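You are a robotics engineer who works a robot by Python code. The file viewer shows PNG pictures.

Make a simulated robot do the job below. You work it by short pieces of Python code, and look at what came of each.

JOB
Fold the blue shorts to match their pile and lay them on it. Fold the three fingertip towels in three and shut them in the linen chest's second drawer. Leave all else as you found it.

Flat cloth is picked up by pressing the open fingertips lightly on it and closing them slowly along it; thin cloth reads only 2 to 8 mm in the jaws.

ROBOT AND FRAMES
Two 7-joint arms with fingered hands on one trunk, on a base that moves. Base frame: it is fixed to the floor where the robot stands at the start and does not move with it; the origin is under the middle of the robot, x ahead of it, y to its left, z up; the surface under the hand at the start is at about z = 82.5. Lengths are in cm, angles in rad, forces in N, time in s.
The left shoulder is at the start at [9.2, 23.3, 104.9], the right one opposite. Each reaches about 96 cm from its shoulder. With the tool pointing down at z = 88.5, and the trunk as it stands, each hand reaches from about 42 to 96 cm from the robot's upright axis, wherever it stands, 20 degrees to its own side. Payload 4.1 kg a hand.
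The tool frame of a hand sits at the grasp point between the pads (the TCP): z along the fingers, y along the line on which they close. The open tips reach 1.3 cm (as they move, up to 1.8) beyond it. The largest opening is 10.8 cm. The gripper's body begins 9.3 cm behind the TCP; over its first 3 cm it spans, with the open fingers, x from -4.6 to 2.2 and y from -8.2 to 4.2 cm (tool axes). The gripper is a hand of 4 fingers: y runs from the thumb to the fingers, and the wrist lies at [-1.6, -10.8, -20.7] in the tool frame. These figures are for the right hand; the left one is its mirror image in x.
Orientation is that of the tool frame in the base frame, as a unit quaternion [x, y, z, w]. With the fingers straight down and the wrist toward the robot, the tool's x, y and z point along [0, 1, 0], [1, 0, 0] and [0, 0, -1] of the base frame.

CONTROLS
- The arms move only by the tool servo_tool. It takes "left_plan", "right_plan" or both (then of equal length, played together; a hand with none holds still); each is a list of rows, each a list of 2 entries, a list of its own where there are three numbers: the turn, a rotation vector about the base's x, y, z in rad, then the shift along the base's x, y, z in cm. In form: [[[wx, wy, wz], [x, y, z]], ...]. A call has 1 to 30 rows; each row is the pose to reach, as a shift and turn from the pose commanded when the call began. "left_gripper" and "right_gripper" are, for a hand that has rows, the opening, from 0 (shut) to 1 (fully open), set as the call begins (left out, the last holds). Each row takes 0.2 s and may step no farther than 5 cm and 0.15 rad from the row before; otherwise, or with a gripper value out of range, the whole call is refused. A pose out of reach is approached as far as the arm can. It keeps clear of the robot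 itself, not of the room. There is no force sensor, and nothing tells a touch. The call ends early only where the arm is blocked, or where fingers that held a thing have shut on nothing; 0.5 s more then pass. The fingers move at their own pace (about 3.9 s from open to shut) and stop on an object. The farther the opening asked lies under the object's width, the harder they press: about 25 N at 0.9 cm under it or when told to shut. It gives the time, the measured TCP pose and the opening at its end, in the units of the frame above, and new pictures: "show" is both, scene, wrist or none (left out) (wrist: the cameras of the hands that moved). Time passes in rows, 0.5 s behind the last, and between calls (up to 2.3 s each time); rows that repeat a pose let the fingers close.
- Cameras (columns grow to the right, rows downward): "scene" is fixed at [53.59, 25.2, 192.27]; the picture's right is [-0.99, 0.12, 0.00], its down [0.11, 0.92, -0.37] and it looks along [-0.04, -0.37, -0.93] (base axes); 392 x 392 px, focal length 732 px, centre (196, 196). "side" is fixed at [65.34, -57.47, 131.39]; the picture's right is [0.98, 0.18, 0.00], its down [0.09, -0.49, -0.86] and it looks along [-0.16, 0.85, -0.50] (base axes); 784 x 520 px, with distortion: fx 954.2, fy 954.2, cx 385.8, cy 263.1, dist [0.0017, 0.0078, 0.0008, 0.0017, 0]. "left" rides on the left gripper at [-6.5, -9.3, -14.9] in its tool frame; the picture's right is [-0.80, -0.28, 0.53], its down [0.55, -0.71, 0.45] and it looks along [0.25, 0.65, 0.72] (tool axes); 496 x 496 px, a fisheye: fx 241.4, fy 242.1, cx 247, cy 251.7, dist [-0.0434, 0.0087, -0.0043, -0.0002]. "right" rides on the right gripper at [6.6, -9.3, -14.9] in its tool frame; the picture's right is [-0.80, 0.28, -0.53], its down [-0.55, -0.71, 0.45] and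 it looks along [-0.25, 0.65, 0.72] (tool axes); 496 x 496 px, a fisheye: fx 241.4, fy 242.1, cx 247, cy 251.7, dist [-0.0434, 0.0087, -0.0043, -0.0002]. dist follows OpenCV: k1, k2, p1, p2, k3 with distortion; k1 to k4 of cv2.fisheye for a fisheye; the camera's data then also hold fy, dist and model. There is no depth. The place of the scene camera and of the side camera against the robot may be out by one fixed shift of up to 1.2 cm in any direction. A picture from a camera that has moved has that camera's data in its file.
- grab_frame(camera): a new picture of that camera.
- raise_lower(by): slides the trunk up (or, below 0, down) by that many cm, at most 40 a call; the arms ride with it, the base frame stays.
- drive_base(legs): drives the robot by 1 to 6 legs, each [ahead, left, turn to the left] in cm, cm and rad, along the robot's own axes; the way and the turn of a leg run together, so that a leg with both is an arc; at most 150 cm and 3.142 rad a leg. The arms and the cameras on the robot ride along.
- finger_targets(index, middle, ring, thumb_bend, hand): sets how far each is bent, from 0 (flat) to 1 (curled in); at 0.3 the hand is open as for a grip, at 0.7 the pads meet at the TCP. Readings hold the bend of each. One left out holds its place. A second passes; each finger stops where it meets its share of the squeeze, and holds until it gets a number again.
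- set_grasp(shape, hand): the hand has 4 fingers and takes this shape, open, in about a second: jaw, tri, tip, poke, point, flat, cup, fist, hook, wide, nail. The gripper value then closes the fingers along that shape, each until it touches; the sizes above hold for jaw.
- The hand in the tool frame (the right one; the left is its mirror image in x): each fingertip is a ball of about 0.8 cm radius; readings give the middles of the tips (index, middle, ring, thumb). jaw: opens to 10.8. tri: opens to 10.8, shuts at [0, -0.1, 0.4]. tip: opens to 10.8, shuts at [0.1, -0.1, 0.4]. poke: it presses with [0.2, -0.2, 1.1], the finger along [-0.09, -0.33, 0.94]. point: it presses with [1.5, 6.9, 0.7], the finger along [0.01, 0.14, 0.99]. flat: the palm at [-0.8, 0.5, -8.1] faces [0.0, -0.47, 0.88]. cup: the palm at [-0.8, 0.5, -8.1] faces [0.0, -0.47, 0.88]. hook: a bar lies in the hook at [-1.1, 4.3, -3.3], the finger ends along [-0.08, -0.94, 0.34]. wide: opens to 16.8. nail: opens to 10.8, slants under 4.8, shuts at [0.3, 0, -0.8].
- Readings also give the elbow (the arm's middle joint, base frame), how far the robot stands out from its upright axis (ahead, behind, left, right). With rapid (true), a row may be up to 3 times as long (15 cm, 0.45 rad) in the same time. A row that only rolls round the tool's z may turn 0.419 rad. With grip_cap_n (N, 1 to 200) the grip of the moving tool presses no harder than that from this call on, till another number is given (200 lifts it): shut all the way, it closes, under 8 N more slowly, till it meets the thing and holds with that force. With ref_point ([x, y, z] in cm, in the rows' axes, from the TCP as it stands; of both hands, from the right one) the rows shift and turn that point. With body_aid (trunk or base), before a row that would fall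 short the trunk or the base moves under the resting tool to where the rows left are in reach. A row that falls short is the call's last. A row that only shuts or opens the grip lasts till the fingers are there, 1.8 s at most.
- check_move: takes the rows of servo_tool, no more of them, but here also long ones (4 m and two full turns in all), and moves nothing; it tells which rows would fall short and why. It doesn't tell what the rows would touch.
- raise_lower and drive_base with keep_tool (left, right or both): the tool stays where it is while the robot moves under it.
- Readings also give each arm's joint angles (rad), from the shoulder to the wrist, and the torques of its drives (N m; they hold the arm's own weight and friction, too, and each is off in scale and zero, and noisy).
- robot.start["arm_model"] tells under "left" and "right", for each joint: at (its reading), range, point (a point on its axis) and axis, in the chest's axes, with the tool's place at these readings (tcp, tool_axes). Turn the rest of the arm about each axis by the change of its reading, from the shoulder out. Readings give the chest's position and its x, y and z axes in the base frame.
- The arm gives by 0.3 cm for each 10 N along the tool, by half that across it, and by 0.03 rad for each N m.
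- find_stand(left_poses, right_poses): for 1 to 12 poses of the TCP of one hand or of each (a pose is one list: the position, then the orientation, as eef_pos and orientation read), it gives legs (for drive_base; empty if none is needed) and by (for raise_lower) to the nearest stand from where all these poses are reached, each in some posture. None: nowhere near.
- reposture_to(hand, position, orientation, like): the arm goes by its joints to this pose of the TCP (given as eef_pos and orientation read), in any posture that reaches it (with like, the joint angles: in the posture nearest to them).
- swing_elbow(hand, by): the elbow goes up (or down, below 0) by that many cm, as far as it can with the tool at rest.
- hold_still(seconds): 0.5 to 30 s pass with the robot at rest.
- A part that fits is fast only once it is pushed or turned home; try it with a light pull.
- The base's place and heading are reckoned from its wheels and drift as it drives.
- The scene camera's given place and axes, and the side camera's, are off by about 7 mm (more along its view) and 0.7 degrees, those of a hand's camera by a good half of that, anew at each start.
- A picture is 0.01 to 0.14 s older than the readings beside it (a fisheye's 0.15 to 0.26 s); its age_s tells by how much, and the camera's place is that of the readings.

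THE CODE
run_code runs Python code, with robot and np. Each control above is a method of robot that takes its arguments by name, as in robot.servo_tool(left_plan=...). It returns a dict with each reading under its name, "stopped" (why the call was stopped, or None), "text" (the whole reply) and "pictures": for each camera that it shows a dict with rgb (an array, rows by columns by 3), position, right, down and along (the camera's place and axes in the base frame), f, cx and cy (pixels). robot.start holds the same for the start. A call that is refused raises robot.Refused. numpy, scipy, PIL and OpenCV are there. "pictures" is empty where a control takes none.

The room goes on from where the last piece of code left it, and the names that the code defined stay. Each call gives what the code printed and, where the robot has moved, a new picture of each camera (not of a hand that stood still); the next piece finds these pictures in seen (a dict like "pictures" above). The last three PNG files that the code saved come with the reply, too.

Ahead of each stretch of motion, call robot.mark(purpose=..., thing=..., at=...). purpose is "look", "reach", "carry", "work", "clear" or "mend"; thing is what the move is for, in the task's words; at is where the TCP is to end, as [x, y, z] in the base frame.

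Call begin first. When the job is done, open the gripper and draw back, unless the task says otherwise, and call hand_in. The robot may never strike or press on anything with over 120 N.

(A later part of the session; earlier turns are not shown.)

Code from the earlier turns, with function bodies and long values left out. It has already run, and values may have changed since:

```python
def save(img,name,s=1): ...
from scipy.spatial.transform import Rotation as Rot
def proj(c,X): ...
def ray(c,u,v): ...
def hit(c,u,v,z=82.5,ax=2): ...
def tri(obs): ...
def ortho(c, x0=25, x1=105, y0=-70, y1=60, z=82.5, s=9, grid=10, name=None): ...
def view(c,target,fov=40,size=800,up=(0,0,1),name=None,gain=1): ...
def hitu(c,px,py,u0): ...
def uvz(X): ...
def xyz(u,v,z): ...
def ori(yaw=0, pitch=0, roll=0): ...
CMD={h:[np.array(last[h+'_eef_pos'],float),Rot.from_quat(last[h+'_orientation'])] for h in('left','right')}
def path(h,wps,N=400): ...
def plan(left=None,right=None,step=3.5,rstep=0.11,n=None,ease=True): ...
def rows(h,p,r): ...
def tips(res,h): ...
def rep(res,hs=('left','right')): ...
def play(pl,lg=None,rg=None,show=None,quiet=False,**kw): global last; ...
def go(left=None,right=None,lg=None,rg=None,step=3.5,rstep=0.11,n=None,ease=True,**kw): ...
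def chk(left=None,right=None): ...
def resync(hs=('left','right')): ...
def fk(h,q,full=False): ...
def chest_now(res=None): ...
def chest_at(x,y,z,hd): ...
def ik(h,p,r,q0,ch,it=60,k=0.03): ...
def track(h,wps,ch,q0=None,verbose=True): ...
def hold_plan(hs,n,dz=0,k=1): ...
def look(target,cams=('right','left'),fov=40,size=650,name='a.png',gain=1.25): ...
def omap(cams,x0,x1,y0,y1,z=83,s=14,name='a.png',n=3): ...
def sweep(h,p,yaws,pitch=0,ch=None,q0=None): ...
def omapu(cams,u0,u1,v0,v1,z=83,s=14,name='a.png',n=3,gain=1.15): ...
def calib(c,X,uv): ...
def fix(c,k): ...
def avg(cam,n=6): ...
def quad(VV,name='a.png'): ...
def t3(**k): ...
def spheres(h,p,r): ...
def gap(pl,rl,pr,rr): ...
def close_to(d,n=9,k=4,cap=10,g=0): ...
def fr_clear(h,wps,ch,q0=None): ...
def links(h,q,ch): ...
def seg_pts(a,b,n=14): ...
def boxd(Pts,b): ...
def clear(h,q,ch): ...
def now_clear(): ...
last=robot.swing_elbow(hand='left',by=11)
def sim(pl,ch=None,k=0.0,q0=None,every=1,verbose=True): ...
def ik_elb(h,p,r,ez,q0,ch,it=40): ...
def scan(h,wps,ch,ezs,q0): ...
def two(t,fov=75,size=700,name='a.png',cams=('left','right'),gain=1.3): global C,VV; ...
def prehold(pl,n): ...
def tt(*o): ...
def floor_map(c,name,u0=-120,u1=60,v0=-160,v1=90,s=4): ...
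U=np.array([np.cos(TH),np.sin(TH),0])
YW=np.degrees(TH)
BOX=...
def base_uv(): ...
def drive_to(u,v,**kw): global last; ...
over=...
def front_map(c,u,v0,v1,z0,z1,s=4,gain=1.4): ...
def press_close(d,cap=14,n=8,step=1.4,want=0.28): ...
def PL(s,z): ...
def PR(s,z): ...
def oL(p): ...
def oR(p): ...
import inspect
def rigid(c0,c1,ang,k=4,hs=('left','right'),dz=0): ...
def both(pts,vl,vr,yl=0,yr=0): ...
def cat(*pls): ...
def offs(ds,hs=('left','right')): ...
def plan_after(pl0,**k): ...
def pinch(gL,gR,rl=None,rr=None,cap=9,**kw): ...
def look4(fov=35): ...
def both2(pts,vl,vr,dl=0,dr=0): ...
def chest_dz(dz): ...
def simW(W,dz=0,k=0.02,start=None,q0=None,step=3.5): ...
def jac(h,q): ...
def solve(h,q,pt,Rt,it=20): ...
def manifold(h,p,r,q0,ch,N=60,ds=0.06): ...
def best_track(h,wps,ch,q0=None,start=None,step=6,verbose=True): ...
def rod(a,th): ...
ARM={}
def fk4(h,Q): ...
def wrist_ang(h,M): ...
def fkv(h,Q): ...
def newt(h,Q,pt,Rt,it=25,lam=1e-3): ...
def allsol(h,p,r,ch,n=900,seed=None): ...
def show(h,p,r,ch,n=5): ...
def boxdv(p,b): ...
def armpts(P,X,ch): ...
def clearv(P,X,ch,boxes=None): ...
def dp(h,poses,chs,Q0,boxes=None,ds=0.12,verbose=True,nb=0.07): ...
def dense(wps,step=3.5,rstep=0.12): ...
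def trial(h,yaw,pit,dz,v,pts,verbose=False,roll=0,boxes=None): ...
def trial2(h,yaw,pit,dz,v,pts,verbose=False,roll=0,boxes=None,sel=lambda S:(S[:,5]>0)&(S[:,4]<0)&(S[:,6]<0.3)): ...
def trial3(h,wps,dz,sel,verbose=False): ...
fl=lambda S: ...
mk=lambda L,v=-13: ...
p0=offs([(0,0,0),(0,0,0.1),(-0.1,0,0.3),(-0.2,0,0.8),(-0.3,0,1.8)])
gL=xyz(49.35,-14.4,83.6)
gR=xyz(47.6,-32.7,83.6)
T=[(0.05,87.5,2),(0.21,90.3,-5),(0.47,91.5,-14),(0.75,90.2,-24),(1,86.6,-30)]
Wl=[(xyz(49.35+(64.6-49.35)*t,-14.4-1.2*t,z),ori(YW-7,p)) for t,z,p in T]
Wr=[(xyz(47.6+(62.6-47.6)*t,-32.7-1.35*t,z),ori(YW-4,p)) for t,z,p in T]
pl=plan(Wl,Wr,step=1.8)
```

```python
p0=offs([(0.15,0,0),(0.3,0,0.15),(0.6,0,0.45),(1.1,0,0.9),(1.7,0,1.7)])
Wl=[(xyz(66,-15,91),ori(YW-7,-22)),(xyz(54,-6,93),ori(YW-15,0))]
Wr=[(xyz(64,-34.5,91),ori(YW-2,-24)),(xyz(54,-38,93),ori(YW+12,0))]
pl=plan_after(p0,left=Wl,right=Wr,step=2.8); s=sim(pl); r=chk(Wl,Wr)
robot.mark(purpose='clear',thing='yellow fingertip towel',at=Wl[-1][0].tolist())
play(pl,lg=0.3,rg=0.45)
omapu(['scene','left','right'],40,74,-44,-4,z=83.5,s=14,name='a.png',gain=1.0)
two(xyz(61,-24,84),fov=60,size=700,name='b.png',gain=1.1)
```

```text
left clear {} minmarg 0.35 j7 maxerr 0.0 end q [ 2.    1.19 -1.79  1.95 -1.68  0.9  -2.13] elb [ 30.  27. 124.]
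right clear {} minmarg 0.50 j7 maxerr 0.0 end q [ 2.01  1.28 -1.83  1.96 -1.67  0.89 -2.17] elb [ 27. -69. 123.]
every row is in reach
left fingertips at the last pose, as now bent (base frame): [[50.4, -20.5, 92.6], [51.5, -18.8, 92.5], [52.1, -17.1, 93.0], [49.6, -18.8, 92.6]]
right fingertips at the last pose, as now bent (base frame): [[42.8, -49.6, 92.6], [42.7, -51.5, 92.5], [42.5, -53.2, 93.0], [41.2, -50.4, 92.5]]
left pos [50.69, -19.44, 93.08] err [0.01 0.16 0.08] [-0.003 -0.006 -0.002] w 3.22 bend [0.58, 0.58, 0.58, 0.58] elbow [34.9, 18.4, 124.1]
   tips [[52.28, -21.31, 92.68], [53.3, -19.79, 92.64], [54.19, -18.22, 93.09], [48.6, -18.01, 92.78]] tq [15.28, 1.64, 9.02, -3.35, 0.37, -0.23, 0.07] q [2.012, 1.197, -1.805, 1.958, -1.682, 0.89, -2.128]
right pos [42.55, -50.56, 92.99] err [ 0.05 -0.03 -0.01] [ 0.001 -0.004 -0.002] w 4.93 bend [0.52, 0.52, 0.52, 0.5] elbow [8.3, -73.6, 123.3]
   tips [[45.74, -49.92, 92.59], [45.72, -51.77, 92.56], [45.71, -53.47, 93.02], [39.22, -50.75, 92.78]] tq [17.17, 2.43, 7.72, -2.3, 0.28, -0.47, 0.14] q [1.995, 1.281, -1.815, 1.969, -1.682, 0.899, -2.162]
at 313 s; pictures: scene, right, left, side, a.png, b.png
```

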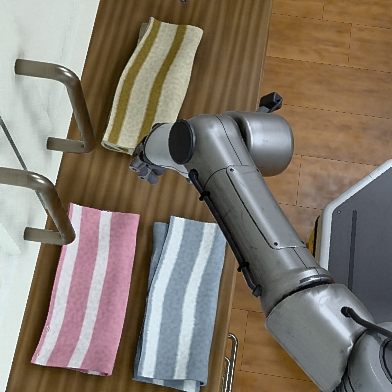

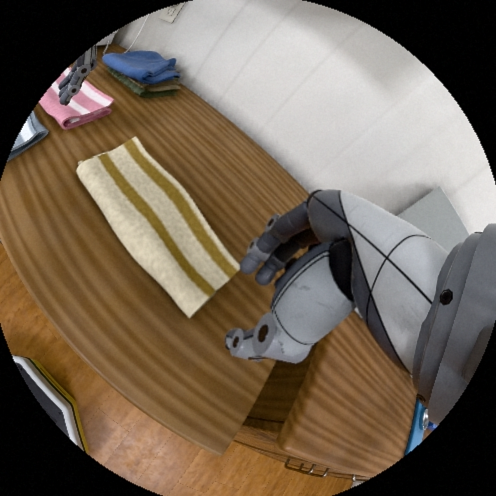

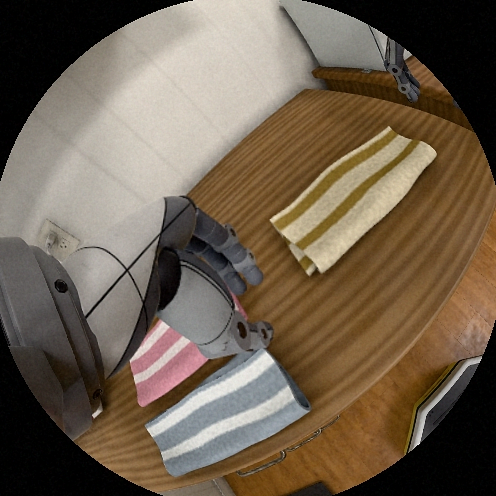

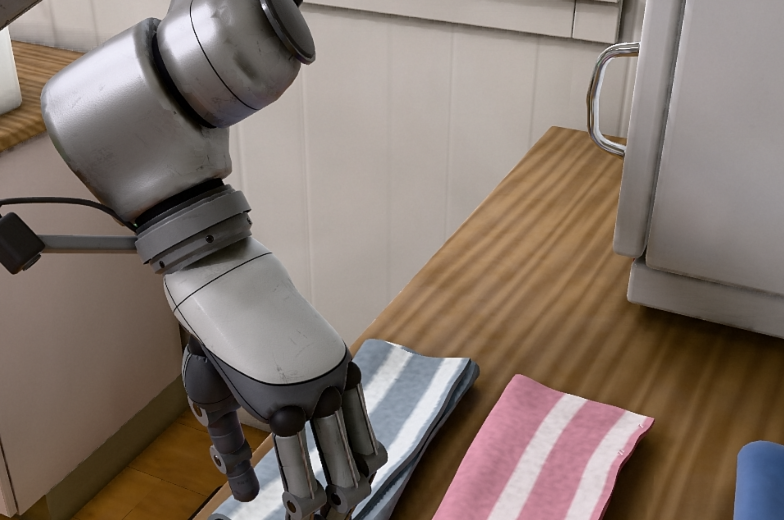

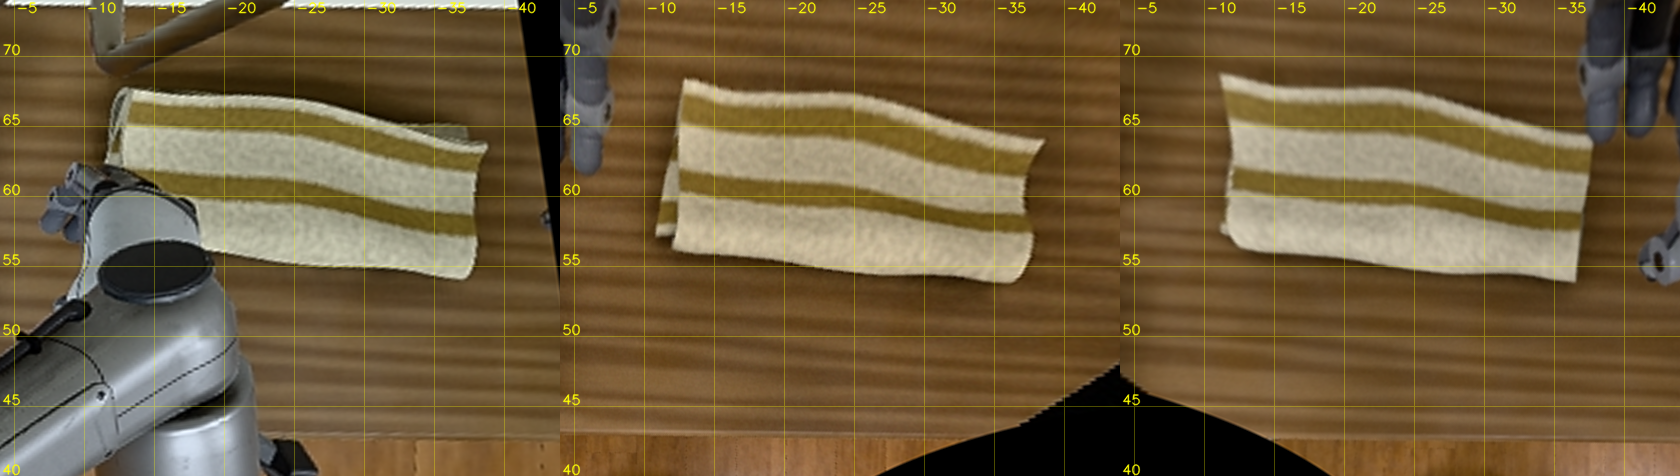

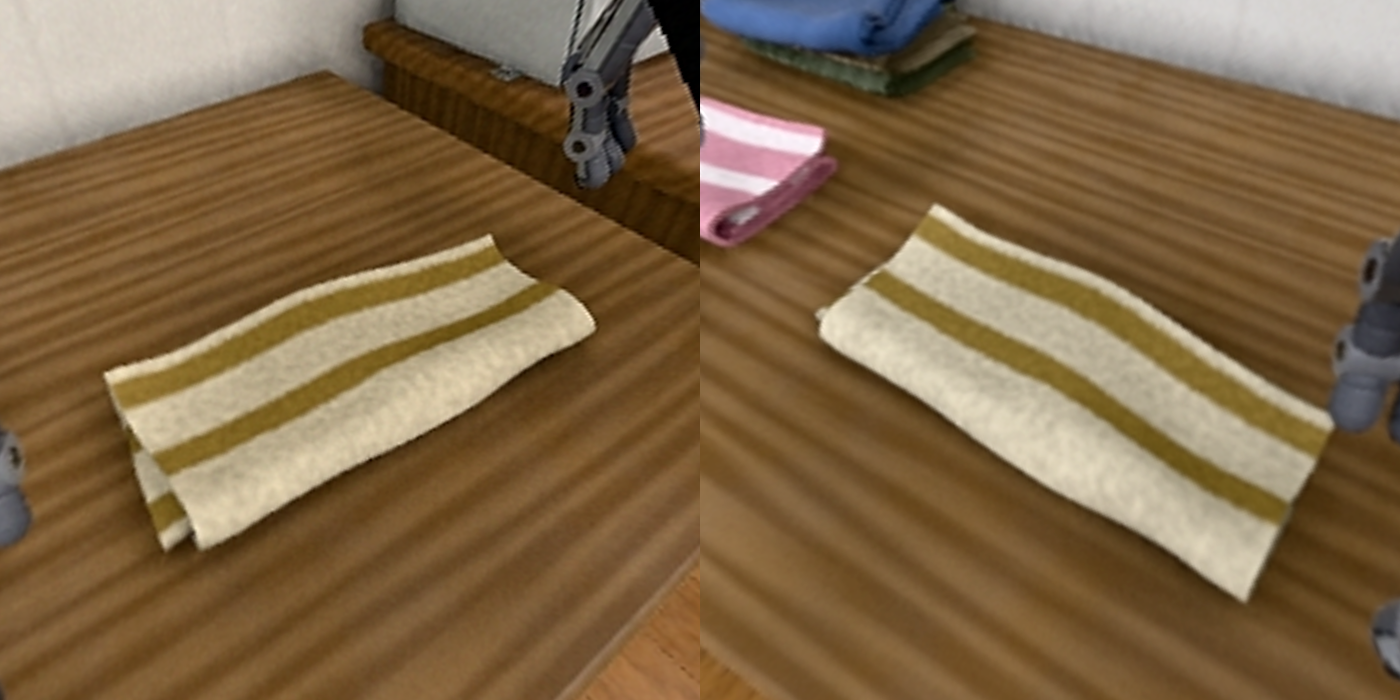

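```python
def mn_track(h,poses,ch,Q0,boxes=None):
    A=ARM[h]; rg=A['rg']; Q=np.array(Q0,float).reshape(-1,7); n=len(Q); mm=np.full(n,9.); cc=np.full(n,99.); jump=np.zeros(n); H=[]
    chs=ch if isinstance(ch,list) else [ch]*len(poses)
    for (p,r),ch in zip(poses,chs):
        c,Rc=ch; Qn,e,P,X=newt(h,Q,Rc.T@(np.array(p,float)-c),Rc.T@r.as_matrix(),7,1e-4)
        m=np.minimum(Qn-rg[:,0],rg[:,1]-Qn); cl,Pu=clearv(P,X,ch,boxes); mm=np.minimum(mm,np.where(e<5e-3,m.min(1),-9)); cc=np.minimum(cc,cl); jump=np.maximum(jump,abs(Qn-Q).max(1)); Q=Qn
        H.append((Q,m,cl,Pu[:,3]))
    return mm,cc,jump,H
def report(poses,H,i,every=4):
    for k in sorted(set(list(range(0,len(H),every))+[len(H)-1])):
        print('   ',uvz(poses[k][0]).round(0),H[k][0][i].round(2),'m %.2f j%d c %.1f'%(H[k][1][i].min(),H[k][1][i].argmin()+1,H[k][2][i]),'elb',H[k][3][i].round(0))
def O(y,p,r=0): return ori(YW+y,p,r)
def cand(h,p,r,ch,sel):
    S=allsol(h,p,r,ch,700); T=S[sel(S)]; _,u=np.unique((T[:,2]/0.07).round(),return_index=True); return T[u]
selC=lambda h:(lambda S:(abs(S[:,4])<1.7)&(S[:,6]>0.2))
wH=[(xyz(48,0,101),O(-75,8)),(xyz(38,4,92),O(-70,10)),(xyz(31,8,78),O(-55,15)),(xyz(31,13,62),O(-25,27)),(xyz(37,17.2,51),O(0,36)),(xyz(42.3,17.2,45.2),O(0,36)),(xyz(12.3,17.2,45.2),O(0,36))]
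for dz in(6,12,16):
    ch=chest_dz(dz); ps=dense(wH); T=cand('left',*wH[0],ch,selC('left')); mm,cc,jp,H=mn_track('left',ps,ch,T[:,:7])
    print(dz,[(round(t[2],2),round(a,2),round(b,1),round(j,2)) for t,a,b,j in zip(T.tolist(),mm.tolist(),cc.tolist(),jp.tolist())][::2])
    i=np.argmax(np.minimum(mm/0.3,cc/6))
    if dz==12: report(ps,H,i)
```

```text
6 [(-2.54, -0.2, 8.2, 1.54), (-2.39, -0.02, 8.2, 1.49), (-2.21, 0.01, 8.2, 1.4), (-2.12, 0.01, 8.2, 1.34), (-1.97, 0.02, 8.2, 1.24), (-1.84, 0.04, 8.2, 1.13), (-1.67, 0.08, 8.2, 1.01), (-1.54, 0.08, 8.3, 0.9), (-1.38, 0.07, 8.2, 0.74), (-1.24, 0.06, 8.2, 0.6), (-1.15, 0.07, 8.2, 0.5), (-1.0, 0.1, 8.3, 0.39), (-0.83, 0.17, 8.5, 0.23), (-0.7, 0.22, 8.7, 0.22), (-0.59, 0.25, 9.2, 0.22), (-0.43, 0.26, 9.7, 0.2), (-0.27, 0.22, 9.6, 0.21), (-0.16, 0.19, 10.0, 0.2), (-0.03, 0.14, 7.1, 0.18), (0.15, 0.04, 4.1, 0.16), (0.38, -2.82, 10.2, 1.74), (0.46, -2.82, 10.2, 1.71), (0.62, -2.82, 10.2, 1.63), (2.48, -1.15, 3.3, 0.13)]
12 [(-2.53, -0.02, 10.1, 0.67), (-2.41, 0.08, 10.1, 0.64), (-2.22, 0.1, 10.1, 0.58), (-2.08, 0.11, 10.1, 0.54), (-1.99, 0.12, 10.1, 0.51), (-1.83, 0.14, 10.1, 0.45), (-1.69, 0.16, 10.2, 0.42), (-1.56, 0.17, 10.2, 0.39), (-1.41, 0.19, 10.3, 0.35), (-1.18, 0.23, 10.4, 0.27), (-1.03, 0.26, 10.7, 0.22), (-0.91, 0.28, 11.0, 0.2), (-0.76, 0.3, 10.9, 0.2), (-0.6, 0.32, 10.8, 0.19), (-0.52, 0.31, 10.9, 0.18), (-0.38, 0.29, 11.1, 0.19), (-0.22, 0.25, 11.2, 0.19), (-0.04, 0.2, 10.9, 0.19), (0.09, 0.16, 8.6, 0.18), (0.42, -2.65, 12.0, 0.78), (0.65, -2.65, 12.2, 0.71), (0.85, -2.65, 12.4, 0.64)]
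    [ 48.  -0. 101.] [ 0.82  1.23 -0.6   1.86 -1.22  1.14  2.5 ] m 0.50 j7 c 13.2 elb [ 24.  37. 110.]
    [40.  3. 94.] [ 0.42  1.42 -0.48  2.1  -1.23  0.88  2.44] m 0.41 j4 c 21.4 elb [ 14.  41. 110.]
    [34.  6. 84.] [-0.1   1.47 -0.4   2.19 -1.29  0.49  2.27] m 0.32 j4 c 14.2 elb [  4.  42. 110.]
    [31. 10. 72.] [-0.49  1.13 -0.33  2.03 -1.27  0.25  1.92] m 0.48 j4 c 18.3 elb [-8. 38. 99.]
    [32. 14. 59.] [-0.57  0.41 -0.06  1.67 -1.08  0.37  1.3 ] m 0.58 j1 c 12.4 elb [-16.  18.  84.]
    [39. 17. 49.] [-0.31 -0.03  0.3   1.22 -0.87  0.51  0.76] m 0.37 j2 c 19.0 elb [-6.  4. 77.]
    [36. 17. 45.] [-0.29 -0.05  0.37  1.07 -0.81  0.64  0.62] m 0.35 j2 c 22.2 elb [-5.  3. 77.]
    [22. 17. 45.] [-0.51 -0.08  0.38  1.13 -0.78  0.82  0.59] m 0.32 j2 c 23.6 elb [-13.   1.  80.]
    [12. 17. 45.] [-0.64 -0.08  0.41  1.08 -0.74  0.99  0.53] m 0.32 j2 c 20.9 elb [-17.   1.  82.]
16 [(-2.49, 0.08, 12.1, 0.46), (-2.38, 0.15, 12.1, 0.44), (-2.27, 0.17, 12.2, 0.42), (-2.07, 0.2, 12.2, 0.4), (-1.96, 0.21, 12.3, 0.38), (-1.85, 0.22, 12.3, 0.36), (-1.65, 0.25, 12.5, 0.32), (-1.54, 0.26, 12.5, 0.29), (-1.37, 0.29, 12.6, 0.26), (-1.25, 0.3, 12.5, 0.23), (-1.12, 0.32, 12.5, 0.21), (-0.96, 0.34, 12.4, 0.19), (-0.83, 0.36, 12.4, 0.19), (-0.69, 0.36, 12.5, 0.19), (-0.55, 0.34, 12.8, 0.18), (-0.45, 0.33, 12.6, 0.18), (-0.26, 0.3, 12.9, 0.19), (-0.15, 0.28, 13.0, 0.19), (-0.02, 0.24, 13.1, 0.19), (0.46, -2.55, 11.9, 0.57)]
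at 313 s; pictures: none, as the robot has not moved
```

```python
DZ=14; ch=chest_dz(DZ)
ps=dense(wH); T=cand('left',*wH[0],ch,selC('left')); mm,cc,jp,H=mn_track('left',ps,ch,T[:,:7]); i=np.argmin(abs(T[:,2]+1.75)); report(ps,H,i,3)
BD=dict(BOX); BD['dfront']=([14.5,-49,33],[17,81,57.5]); BD['dside']=([15,-49,33],[45,-46,56])
def cyc(h,upick,vpick,vplace,yaw=80,pit=10,uplace=32):
    r=O(-yaw if h=='left' else yaw,pit)
    return [(xyz(upick,vpick,92),r),(xyz(upick,vpick,84),r),(xyz(upick-3,vpick,91),r),(xyz(39,(vpick+vplace)/2,91),r),(xyz(uplace,vplace,82),r),(xyz(uplace,vplace,38),r),(xyz(uplace,vplace,82),r),(xyz(39,vplace,91),r)]
for h,vp in(('left',-14),('right',-35)):
    w=cyc(h,61,vp,vp); ps=dense(w); T=cand(h,*w[0],ch,selC(h)); mm,cc,jp,H=mn_track(h,ps,ch,T[:,:7],BD)
    print(h,[(round(t[2],2),round(a,2),round(b,1),round(j,2)) for t,a,b,j in zip(T.tolist(),mm.tolist(),cc.tolist(),jp.tolist())][::2])
    i=np.argmax(np.minimum(mm/0.3,cc/6)); report(ps,H,i)
```

```text
[ 48.  -0. 101.] [ 1.56  1.47 -1.77  1.95 -0.68  0.62  2.06] m 0.56 j4 c 12.9 elb [ 23.  36. 128.]
    [42.  2. 96.] [ 1.42  1.6  -1.81  2.13 -0.73  0.45  1.98] m 0.38 j4 c 21.5 elb [ 18.  39. 127.]
    [37.  5. 89.] [ 1.12  1.7  -1.79  2.26 -0.64  0.22  1.71] m 0.25 j4 c 17.6 elb [ 13.  41. 124.]
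    [32.  7. 81.] [ 0.12  1.62 -1.06  2.31 -0.31  0.    1.16] m 0.21 j4 c 17.9 elb [  6.  42. 116.]
    [31. 10. 72.] [-0.42  1.21 -0.6   2.11 -0.4  -0.01  1.02] m 0.40 j4 c 17.3 elb [ -6.  39. 103.]
    [31. 13. 62.] [-0.57  0.69 -0.36  1.81 -0.45  0.14  0.83] m 0.58 j1 c 11.2 elb [-15.  26.  91.]
    [36. 16. 54.] [-0.46  0.23 -0.08  1.45 -0.43  0.3   0.57] m 0.63 j2 c 18.4 elb [-12.  12.  82.]
    [41. 17. 47.] [-0.24  0.08  0.08  1.08 -0.35  0.45  0.38] m 0.49 j2 c 17.4 elb [-4.  7. 79.]
    [36. 17. 45.] [-0.3   0.07  0.09  1.04 -0.33  0.55  0.35] m 0.47 j2 c 22.3 elb [-6.  7. 79.]
    [26. 17. 45.] [-0.48  0.07  0.08  1.1  -0.34  0.67  0.34] m 0.47 j2 c 20.9 elb [-12.   6.  81.]
    [16. 17. 45.] [-0.62  0.07  0.08  1.07 -0.32  0.84  0.31] m 0.47 j2 c 18.0 elb [-17.   5.  84.]
    [12. 17. 45.] [-0.66  0.07  0.08  1.05 -0.31  0.9   0.3 ] m 0.47 j2 c 17.4 elb [-19.   5.  85.]
left [(-2.56, 0.01, 2.2, 0.21), (-2.45, 0.03, 2.0, 0.19), (-2.28, 0.09, 2.1, 0.2), (-2.19, 0.12, 2.2, 0.2), (-2.0, 0.19, 1.5, 0.2), (-1.88, 0.2, 1.1, 0.32), (-1.74, -0.33, -0.4, 0.36), (-1.64, -0.29, -0.6, 0.2), (-1.48, -0.57, -0.3, 0.42), (-1.31, -0.48, -0.4, 0.2), (-1.22, -0.41, -0.4, 0.2), (-1.05, -0.32, -0.4, 0.32), (-0.93, -0.03, 0.5, 0.36), (-0.75, 0.1, 0.6, 0.21), (-0.61, 0.19, 0.3, 0.21), (-0.46, 0.23, -0.1, 0.21)]
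    [ 61. -14.  92.] [ 1.72  0.87 -2.19  1.6   0.2   0.43  1.34] m 0.38 j3 c 11.1 elb [ 39.  20. 128.]
    [ 60. -14.  86.] [ 1.6   0.85 -2.14  1.59  0.19  0.36  1.26] m 0.43 j3 c 11.9 elb [ 39.  21. 123.]
    [ 52. -14.  91.] [ 1.7   1.01 -2.16  1.94  0.12  0.18  1.32] m 0.41 j3 c 13.3 elb [ 36.  24. 128.]
    [ 39. -14.  91.] [ 1.65  1.13 -2.16  2.34  0.   -0.14  1.33] m 0.17 j4 c 16.0 elb [ 33.  29. 127.]
    [ 32. -14.  82.] [ 1.29  1.07 -2.1   2.39 -0.21 -0.37  1.28] m 0.12 j4 c 14.0 elb [ 33.  30. 116.]
    [ 32. -14.  68.] [ 0.93  0.93 -1.96  2.06 -0.38 -0.27  1.24] m 0.45 j4 c 6.7 elb [ 30.  29. 104.]
    [ 32. -14.  55.] [ 0.59  0.77 -1.74  1.63 -0.5  -0.06  1.15] m 0.83 j3 c 5.1 elb [24. 27. 93.]
    [ 32. -14.  41.] [ 0.32  0.49 -1.46  1.06 -0.51  0.26  0.87] m 0.89 j2 c 3.3 elb [16. 19. 84.]
    [ 32. -14.  48.] [ 0.44  0.65 -1.59  1.37 -0.57  0.1   1.08] m 0.98 j3 c 4.9 elb [20. 24. 88.]
    [ 32. -14.  62.] [ 0.77  0.85 -1.87  1.85 -0.52 -0.17  1.29] m 0.67 j4 c 5.3 elb [28. 28. 99.]
    [ 32. -14.  75.] [ 1.13  0.99 -2.07  2.22 -0.38 -0.33  1.36] m 0.29 j4 c 9.7 elb [ 33.  29. 111.]
    [ 36. -14.  86.] [ 1.49  1.1  -2.15  2.36 -0.18 -0.24  1.4 ] m 0.15 j4 c 14.9 elb [ 33.  29. 122.]
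    [ 39. -14.  91.] [ 1.66  1.13 -2.17  2.33 -0.08 -0.12  1.42] m 0.19 j4 c 15.8 elb [ 33.  28. 127.]
right [(-2.53, 0.04, -5.1, 0.19), (-2.37, 0.09, -4.9, 0.2), (-2.26, 0.13, -4.8, 0.2), (-2.09, 0.18, -4.6, 0.2), (-1.99, 0.21, -4.6, 0.2), (-1.79, 0.26, -4.5, 0.2), (-1.7, 0.27, -4.4, 0.2), (-1.51, 0.3, -4.4, 0.2), (-1.43, 0.3, -4.4, 0.2), (-1.26, 0.31, -4.4, 0.2), (-1.11, 0.31, -4.4, 0.2), (-0.97, 0.31, -4.4, 0.2), (-0.86, 0.32, -4.3, 0.2), (-0.72, 0.32, -4.3, 0.2), (-0.58, 0.33, -4.3, 0.2), (-0.42, 0.33, -4.3, 0.2), (-0.31, 0.33, -4.3, 0.21)]
    [ 61. -35.  92.] [ 0.77  0.63 -0.31  1.31 -1.64  1.46  2.15] m 0.54 j6 c 3.0 elb [ 32. -62.  98.]
    [ 60. -35.  86.] [ 0.69  0.6  -0.32  1.31 -1.67  1.4   2.08] m 0.60 j6 c 4.3 elb [ 30. -62.  95.]
    [ 52. -35.  91.] [ 0.58  0.7  -0.27  1.67 -1.64  1.44  2.32] m 0.57 j6 c 8.8 elb [ 26. -65.  94.]
    [ 39. -35.  91.] [ 0.35  0.79 -0.2   2.09 -1.65  1.41  2.52] m 0.43 j4 c 13.2 elb [ 18. -69.  92.]
    [ 32. -35.  82.] [ 0.05  0.77 -0.24  2.18 -1.77  1.29  2.37] m 0.33 j4 c 9.4 elb [  8. -70.  89.]
    [ 32. -35.  68.] [-0.08  0.66 -0.35  1.9  -1.84  1.12  2.01] m 0.62 j4 c 4.7 elb [  3. -66.  86.]
    [ 32. -35.  55.] [-0.1   0.52 -0.42  1.5  -1.79  0.97  1.63] m 0.92 j2 c 6.2 elb [  2. -62.  83.]
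    [ 32. -35.  41.] [-0.01  0.32 -0.4   0.93 -1.64  0.89  1.12] m 0.72 j2 c -2.7 elb [  5. -55.  80.]
    [ 32. -35.  48.] [-0.07  0.44 -0.44  1.24 -1.72  0.92  1.4 ] m 0.84 j2 c 1.9 elb [  3. -59.  81.]
    [ 32. -35.  62.] [-0.09  0.61 -0.42  1.71 -1.82  1.02  1.83] m 0.80 j4 c 5.7 elb [  2. -65.  85.]
    [ 32. -35.  75.] [-0.02  0.74 -0.32  2.05 -1.81  1.18  2.2 ] m 0.46 j4 c 5.9 elb [  5. -69.  88.]
    [ 36. -35.  86.] [ 0.2   0.8  -0.23  2.15 -1.7   1.33  2.46] m 0.37 j4 c 11.6 elb [ 13. -70.  91.]
    [ 39. -35.  91.] [ 0.35  0.8  -0.22  2.09 -1.64  1.39  2.52] m 0.43 j4 c 13.3 elb [ 18. -70.  93.]
at 313 s; pictures: none, as the robot has not moved
```

```python
def jl_check(h,q0,q1,ch,boxes=None,n=21,other=None):
    Q=np.linspace(q0,q1,n); P_,R_,P,X=fkv(h,Q); cl,Pu=clearv(P,X,ch,boxes); c,Rc=ch; hc=[]; g=[]; tc=[]
    for p,R in zip(P_,R_):
        pw=Rc@p+c; r=Rot.from_matrix(Rc@R); S=spheres(h,pw,r); tc.append(uvz(pw))
        hc.append(min(boxdv(uvz(a),b)-x for a,x in S for b in (boxes or BOX).values()))
        if other is not None: g.append(gap(pw,r,*other) if h=='left' else gap(*other,pw,r))
    print('arm clear %.1f hand clear %.1f'%(cl.min(),min(hc)),'gap',round(min(g),1) if g else None); print(np.array(tc)[::2].round(0).tolist())
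ch=chest_dz(14)
tL=(xyz(46,2,100),O(-72,8)); T=cand('left',*tL,ch,selC('left')); qL=T[np.argmin(abs(T[:,2]+1.9)),:7]; print(qL.round(2))
jl_check('left',np.array(last['left_joint angles']),qL,ch,other=(CMD['right'][0]+[0,0,14],CMD['right'][1]))
print(clear('right',last['right_joint angles'],ch),clear('left',last['left_joint angles'],ch))
```

```text
[ 1.61  1.55 -1.88  2.03 -0.66  0.55  2.03]
arm clear 3.7 hand clear 8.8 gap 18.5
[[54.0, -6.0, 107.0], [52.0, -7.0, 107.0], [52.0, -8.0, 107.0], [52.0, -8.0, 107.0], [53.0, -7.0, 106.0], [53.0, -5.0, 105.0], [53.0, -2.0, 104.0], [52.0, -0.0, 102.0], [50.0, 1.0, 101.0], [48.0, 2.0, 100.0], [46.0, 2.0, 100.0]]
{'cab': 6.9} {'cab': 6.5, 'cabhandle': 3.7}
at 313 s; pictures: none, as the robot has not moved
```

```python
robot.mark(purpose='reach',thing="linen chest's second drawer",at=tL[0].tolist())
last=robot.raise_lower(by=14); resync(); print(last['stopped'],last['chest position'],last['left_eef_pos'],last['right_eef_pos']); now_clear()
T=cand('left',*tL,chest_now(),selC('left')); qL=T[np.argmin(abs(T[:,2]+1.9)),:7]
try:
    last=robot.reposture_to(hand='left',position=tL[0].round(2).tolist(),orientation=tL[1].as_quat().round(4).tolist(),like=qL.round(3).tolist())
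    print(last['text']); resync(); now_clear()
except robot.Refused as e: print('refused',e)
```

```text
None [-8.5, -18.3, 116.72] [50.74, -19.5, 106.88] [42.67, -50.55, 106.87]
left {'cab': 6.4, 'cabhandle': 3.6}
right {'cab': 6.7}
t: 320.3
left_eef_pos: [44.96, -9.81, 100.01]
left_orientation: [0.997, 0.026, 0.002, 0.069]
left_grip_width: 3.22
left_shape: jaw
left_bend: [0.58, 0.58, 0.58, 0.58]
left_fingertips: [[-0.83, 2.31, 0.42], [1.0, 2.43, 0.46], [2.8, 2.43, 0.01], [0.2, -2.53, 0.28]]
left_joint angles: [1.644, 1.559, -1.916, 2.042, -0.658, 0.543, 2.023]
left_joint torques: [12.9, 2.63, 8.95, -1.35, 1.3, -0.24, 0.14]
left_elbow: [28.7, 31.0, 129.5]
right_eef_pos: [42.63, -50.48, 106.98]
right_orientation: [0.725, 0.689, 0.001, -0.001]
right_grip_width: 4.93
right_shape: jaw
right_bend: [0.52, 0.52, 0.52, 0.5]
right_fingertips: [[0.8, 3.15, 0.41], [-1.05, 3.23, 0.44], [-2.75, 3.3, -0.02], [-0.36, -3.32, 0.2]]
right_joint angles: [2.016, 1.278, -1.841, 1.965, -1.672, 0.888, -2.164]
right_joint torques: [17.86, 2.07, 8.1, -1.99, 0.3, -0.46, 0.16]
right_elbow: [8.3, -73.3, 137.7]
trunk travel left (down, up): [-67.4, 26.6]
robot x, y, heading: [-8.51, -18.15, -0.261]
stands out: [66.0, 29.0, 66.0, 57.0]
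chest position: [-8.57, -18.21, 116.71]
chest axes: [[0.9663, -0.2576, -0.0036], [0.2576, 0.9663, -0.0005], [0.0036, -0.0005, 1.0]]
left {}
right {'cab': 6.7}
at 320 s; pictures: scene, right, left, side
```

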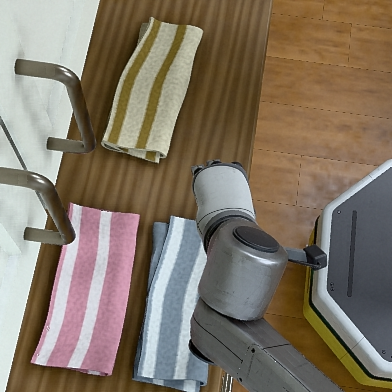

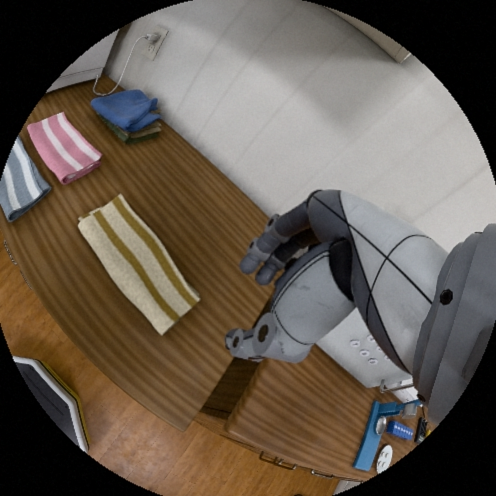

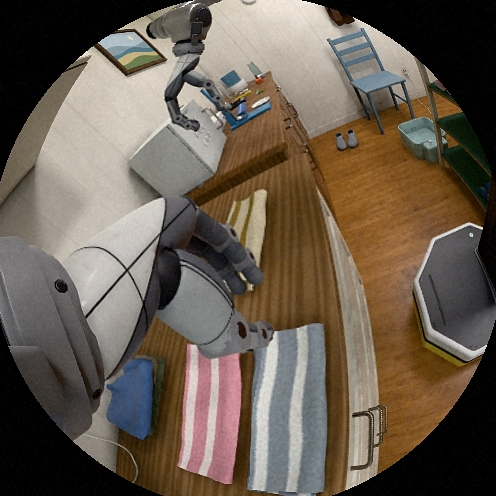

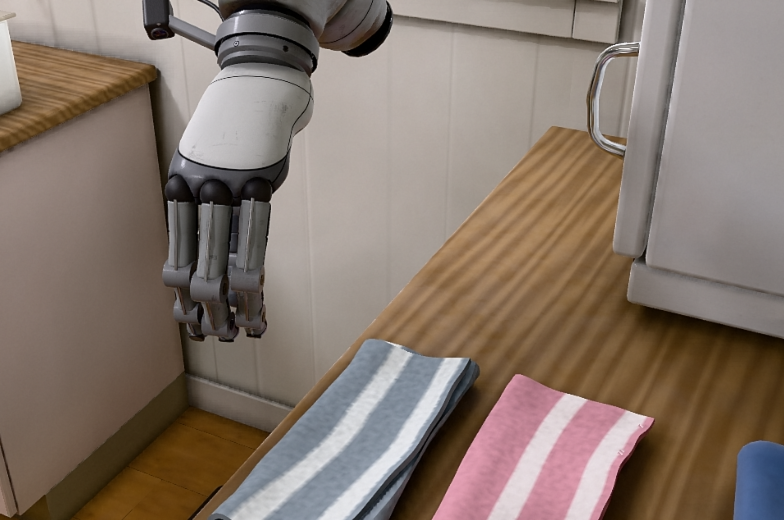

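```python
Wl=[(xyz(38,4.5,92),O(-68,10)),(xyz(31.5,8.5,78),O(-52,16)),(xyz(31,13.5,63),O(-24,27)),(xyz(35,17.2,52),O(0,36))]
r=chk(left=Wl+[(xyz(42.3,17.2,45.2),O(0,36)),(xyz(12.3,17.2,45.2),O(0,36))])
pl=plan(left=Wl,step=3.6,rstep=0.12); s=sim(pl); print(len(pl['left'][0]))
if 'short' not in r['text']:
    robot.mark(purpose='reach',thing="linen chest's second drawer",at=Wl[-1][0].tolist())
    play(pl,lg=0.3); now_clear()
    look({'left':xyz(42,17.2,45.5)},fov=70,size=800,name='a.png',gain=1.2)
```

```text
every row is in reach
left fingertips at the last pose, as now bent (base frame): [[18.1, 12.2, 46.2], [18.7, 13.9, 46.3], [18.9, 15.7, 46.6], [14.6, 14.1, 43.5]]
left clear {} minmarg 0.15 j4 maxerr 0.0 end q [-0.45  0.1   0.04  1.37 -0.44  0.37  0.5 ] elb [-11.   7.  81.]
19
left pos [38.21, 7.69, 52.03] err [-0.02  0.    0.03] [-0.001  0.004  0.   ] w 3.22 bend [0.58, 0.58, 0.58, 0.58] elbow [-9.2, 10.2, 81.2]
   tips [[40.05, 6.35, 53.04], [40.63, 8.09, 53.08], [40.84, 9.89, 53.44], [36.43, 8.36, 50.32]] tq [0.02, 4.1, 2.7, 4.61, -0.68, 0.76, 0.2] q [-0.452, 0.108, 0.024, 1.382, -0.401, 0.361, 0.48]
left {}
right {'cab': 6.7}
at 325 s; pictures: scene, left, side, a.png
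```

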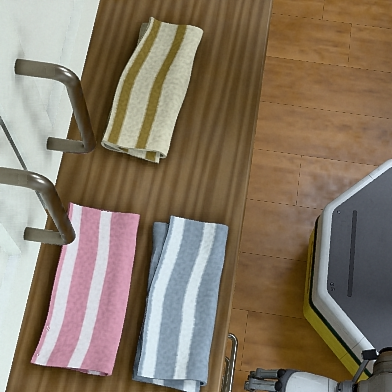

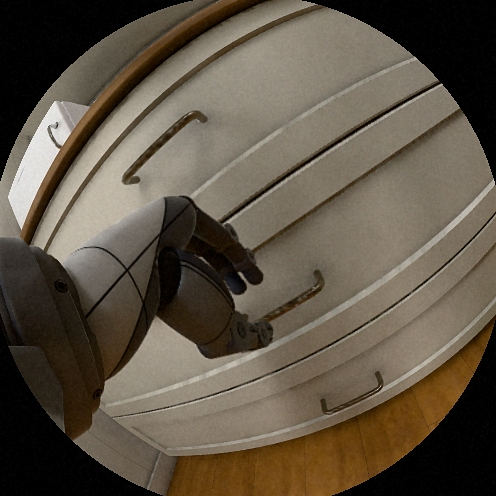

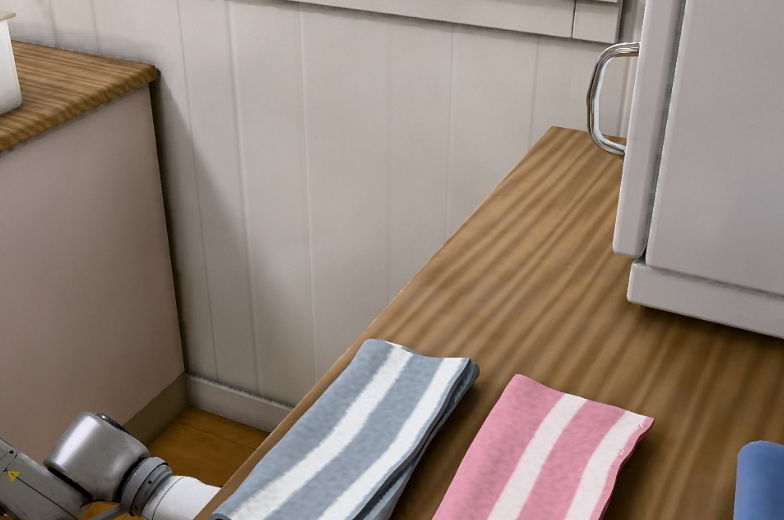

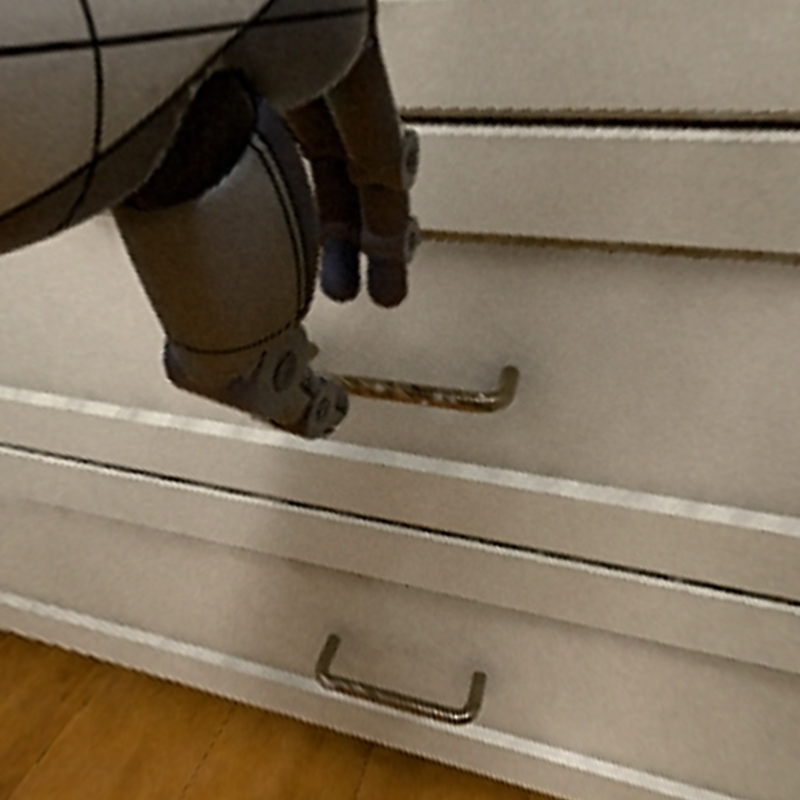

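```python
cl=avg('left',5); sc=avg('scene',6)
VV={'left':view(cl,xyz(42,13,45.5),30,800,gain=1.6),'scene':view(sc,xyz(42,15,55),7,800,gain=1.2,up=U),'left2':view(cl,xyz(42,17,68.3),45,800,gain=1.6)}
quad(VV,'a.png'); print(uvz(cl['position']))
```

```text
[18.67542052 10.66436442 58.71      ]
at 325 s; pictures: none, as the robot has not moved
```

View a.png

```text
The path a.png is not an absolute path, it should start with `/`. Maybe you meant /a.png?
```

```python
import os; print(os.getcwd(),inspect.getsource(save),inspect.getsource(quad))
save(np.hstack([v['rgb'] for v in VV.values()])[::1],'h1.png')
```

```text
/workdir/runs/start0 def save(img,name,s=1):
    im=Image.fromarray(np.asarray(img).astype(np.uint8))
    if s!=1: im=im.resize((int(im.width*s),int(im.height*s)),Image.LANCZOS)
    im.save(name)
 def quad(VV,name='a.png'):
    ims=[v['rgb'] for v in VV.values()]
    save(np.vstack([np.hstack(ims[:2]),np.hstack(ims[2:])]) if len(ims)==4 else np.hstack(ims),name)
at 325 s; pictures: none, as the robot has not moved
```

```python
save(np.hstack([VV['left']['rgb'],VV['scene']['rgb']]),'a.png'); save(VV['left2']['rgb'],'b.png')
```

```text
at 325 s; pictures: a.png, b.png
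```

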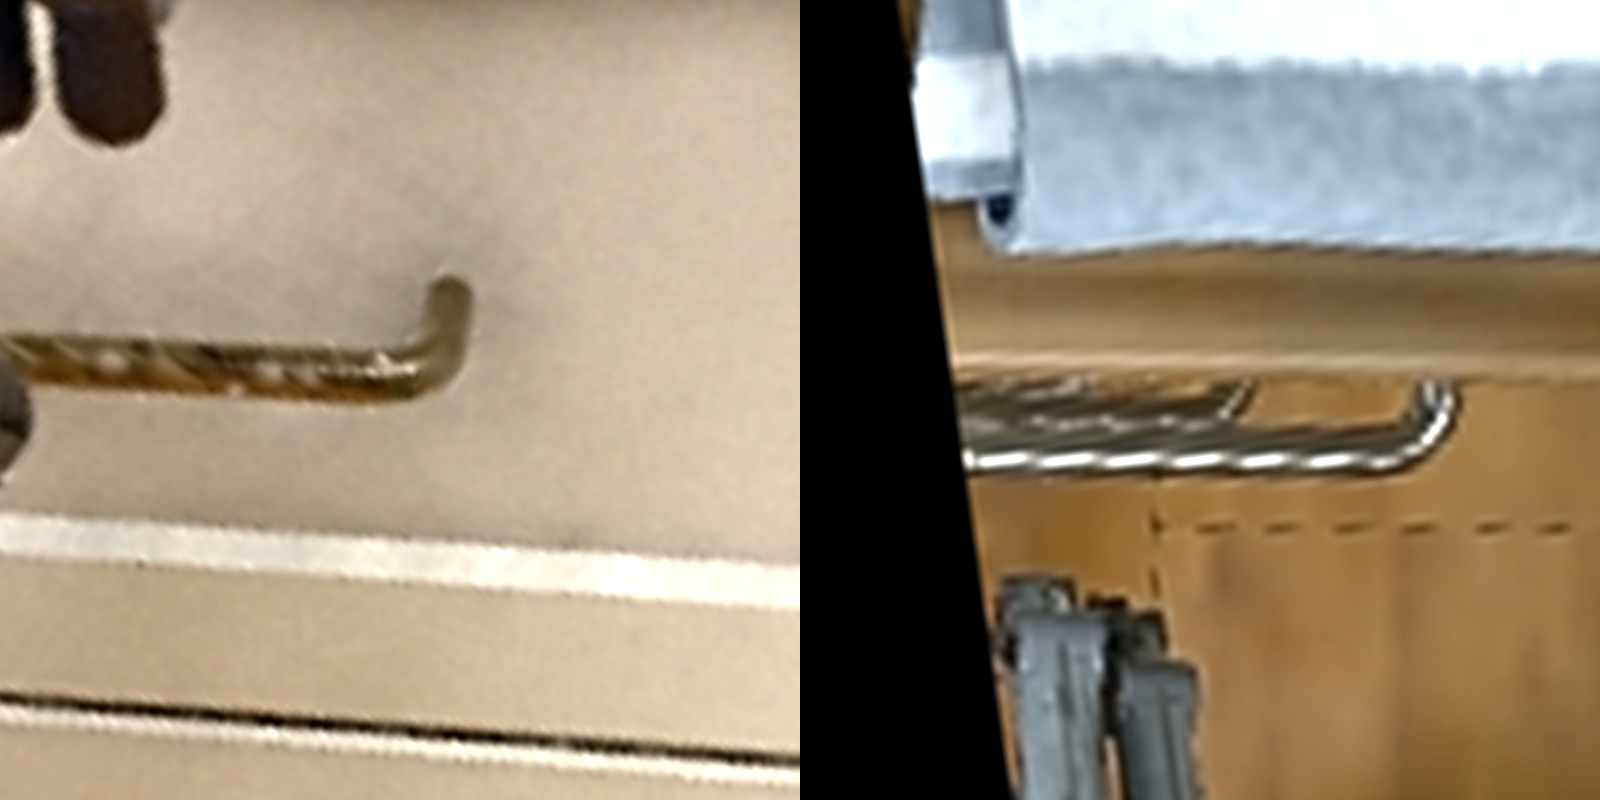

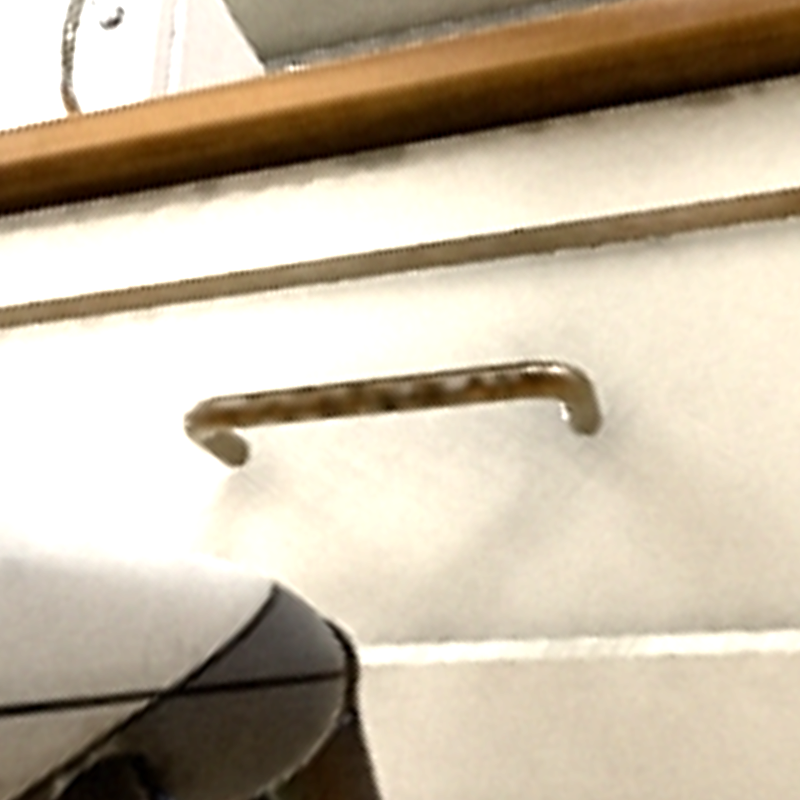

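```python
def hitu(c,px,py,u):
    d=ray(c,px,py); t=(u-c['position']@U)/(d@U); return uvz(c['position']+t*d)
print('corner2',t3(left=(425,365),scene=(428,408)),'corner1',t3(left2=(568,383),scene=(620,438)))
print('scene bar1',uvz(hit(VV['scene'],400,452,68.3)).round(2),'bar2',uvz(hit(VV['scene'],330,413,45.5)).round(2))
for u in(41.3,41.8,42.3):
    print(u,'bar2',hitu(VV['left'],100,362,u).round(2),hitu(VV['left'],350,374,u).round(2),'bar1',hitu(VV['left2'],230,410,u).round(2),hitu(VV['left2'],530,378,u).round(2),'dia',(hitu(VV['left'],200,340,u)-hitu(VV['left'],200,396,u)).round(2))
for u in(44.5,45,45.5):
    print(u,'post2',hitu(VV['left'],450,295,u).round(2),'post1',hitu(VV['left2'],584,418,u).round(2),hitu(VV['left2'],234,450,u).round(2),'gap',hitu(VV['left'],400,725,u).round(2))
```

```text
corner2 (array([41.7, 12.7, 46.4]), array([0.2, 0.2])) corner1 (array([41.5, 12.7, 68.1]), array([0.19, 0.19]))
scene bar1 [41.3  17.22 68.3 ] bar2 [41.49 15.03 45.5 ]
41.3 bar2 [41.3  18.25 46.37] [41.3  13.8  46.37] bar1 [41.3  21.64 68.22] [41.3  13.39 68.26] dia [ 0.   -0.07  1.12]
41.8 bar2 [41.8  18.42 46.09] [41.8  13.87 46.09] bar1 [41.8  21.88 68.43] [41.8  13.46 68.47] dia [ 0.   -0.08  1.14]
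42.3 bar2 [42.3  18.58 45.82] [42.3  13.94 45.82] bar1 [42.3  22.12 68.64] [42.3  13.52 68.68] dia [-0.   -0.08  1.17]
44.5 post2 [44.5  12.29 46.44] post1 [44.5  12.33 68.23] [44.5  22.96 68.22] gap [44.5  13.25 35.6 ]
45 post2 [45.   12.32 46.21] post1 [45.   12.36 68.41] [45.   23.2  68.41] gap [45.   13.3  35.15]
45.5 post2 [45.5  12.35 45.97] post1 [45.5 12.4 68.6] [45.5  23.44 68.59] gap [45.5  13.35 34.7 ]
at 325 s; pictures: none, as the robot has not moved
```

```python
rH=O(0,36); zt=rH.apply([0,0,1]); yt=rH.apply([0,1,0]); bar=xyz(41.55,17.0,46.25)
g0=bar+0.7*zt-0.25*yt
Wl=[(g0-4*zt,rH),(g0,rH)]
robot.mark(purpose='reach',thing="linen chest's second drawer",at=g0.tolist())
go(left=Wl,lg=0.21,step=1.6)
print([uvz(t).round(2) for t in tips(last,'left')])
look({'left':bar},fov=35,size=700,name='a.png',gain=1.8)
```

```text
left pos [44.74, 5.74, 45.55] err [ 0.02 -0.03  0.01] [-0.001  0.001  0.001] w 2.24 bend [0.62, 0.62, 0.61, 0.62] elbow [0.5, 7.5, 78.7]
   tips [[46.26, 4.41, 46.37], [46.59, 6.28, 46.25], [46.97, 7.95, 46.7], [43.32, 6.26, 44.15]] tq [3.53, 3.26, 1.91, 4.19, -0.77, 0.74, 0.07] q [-0.19, 0.08, 0.084, 0.991, -0.314, 0.489, 0.34]
[array([43.6 , 16.08, 46.37]), array([43.44, 17.97, 46.25]), array([43.38, 19.68, 46.7 ]), array([40.29, 17.11, 44.15])]
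at 327 s; pictures: scene, left, side, a.png
```

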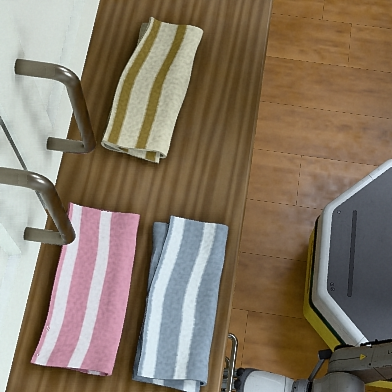

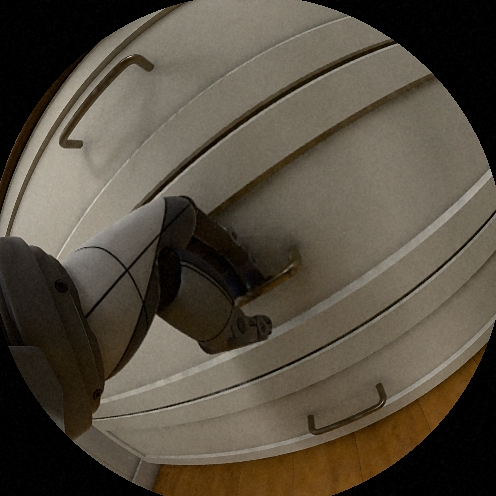

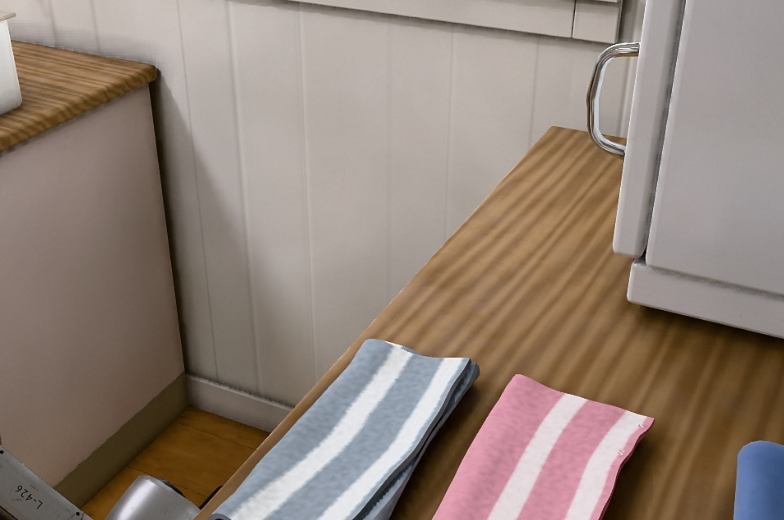

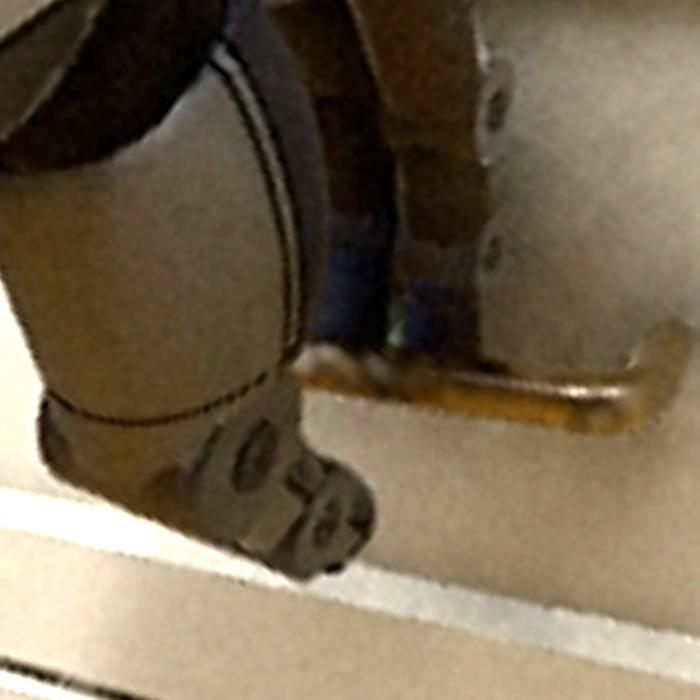

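```python
g1=bar+1.1*zt
close_to({'left':(g1,rH)},n=6,k=3,cap=200)
robot.mark(purpose='work',thing="linen chest's second drawer",at=(g1-29.5*U).tolist())
play(offs([(-0.5,0,0),(-1.3,0,0),(-2.4,0,0),(-3.8,0,0),(-5,0,0)],['left']))
look({'left':bar-5*U},fov=60,size=700,name='a.png',gain=1.8)
```

```text
left pos [45.33, 5.61, 45.34] err [ 0.19 -0.05 -0.02] [-0.001  0.004  0.003] w 0.0 bend [0.68, 0.72, 0.71, 0.72] elbow [1.2, 7.4, 78.6]
   tips [[45.75, 4.62, 45.25], [45.63, 6.63, 45.12], [46.2, 8.34, 45.49], [45.07, 5.46, 44.95]] tq [1.94, 3.47, 2.23, 3.56, -0.83, 0.87, 0.08] q [-0.173, 0.082, 0.086, 0.974, -0.309, 0.487, 0.339]
left pos [40.81, 6.84, 45.36] err [ 0.5  -0.09 -0.  ] [-0.006  0.004 -0.001] w 0.0 bend [0.68, 0.72, 0.71, 0.72] elbow [-2.7, 8.1, 79.2]
   tips [[41.23, 5.85, 45.27], [41.11, 7.86, 45.14], [41.68, 9.57, 45.49], [40.55, 6.69, 44.97]] tq [-4.7, 3.38, 2.41, 1.75, -0.86, 0.44, 0.03] q [-0.274, 0.08, 0.073, 1.044, -0.316, 0.518, 0.349]
at 330 s; pictures: scene, left, side, a.png
```

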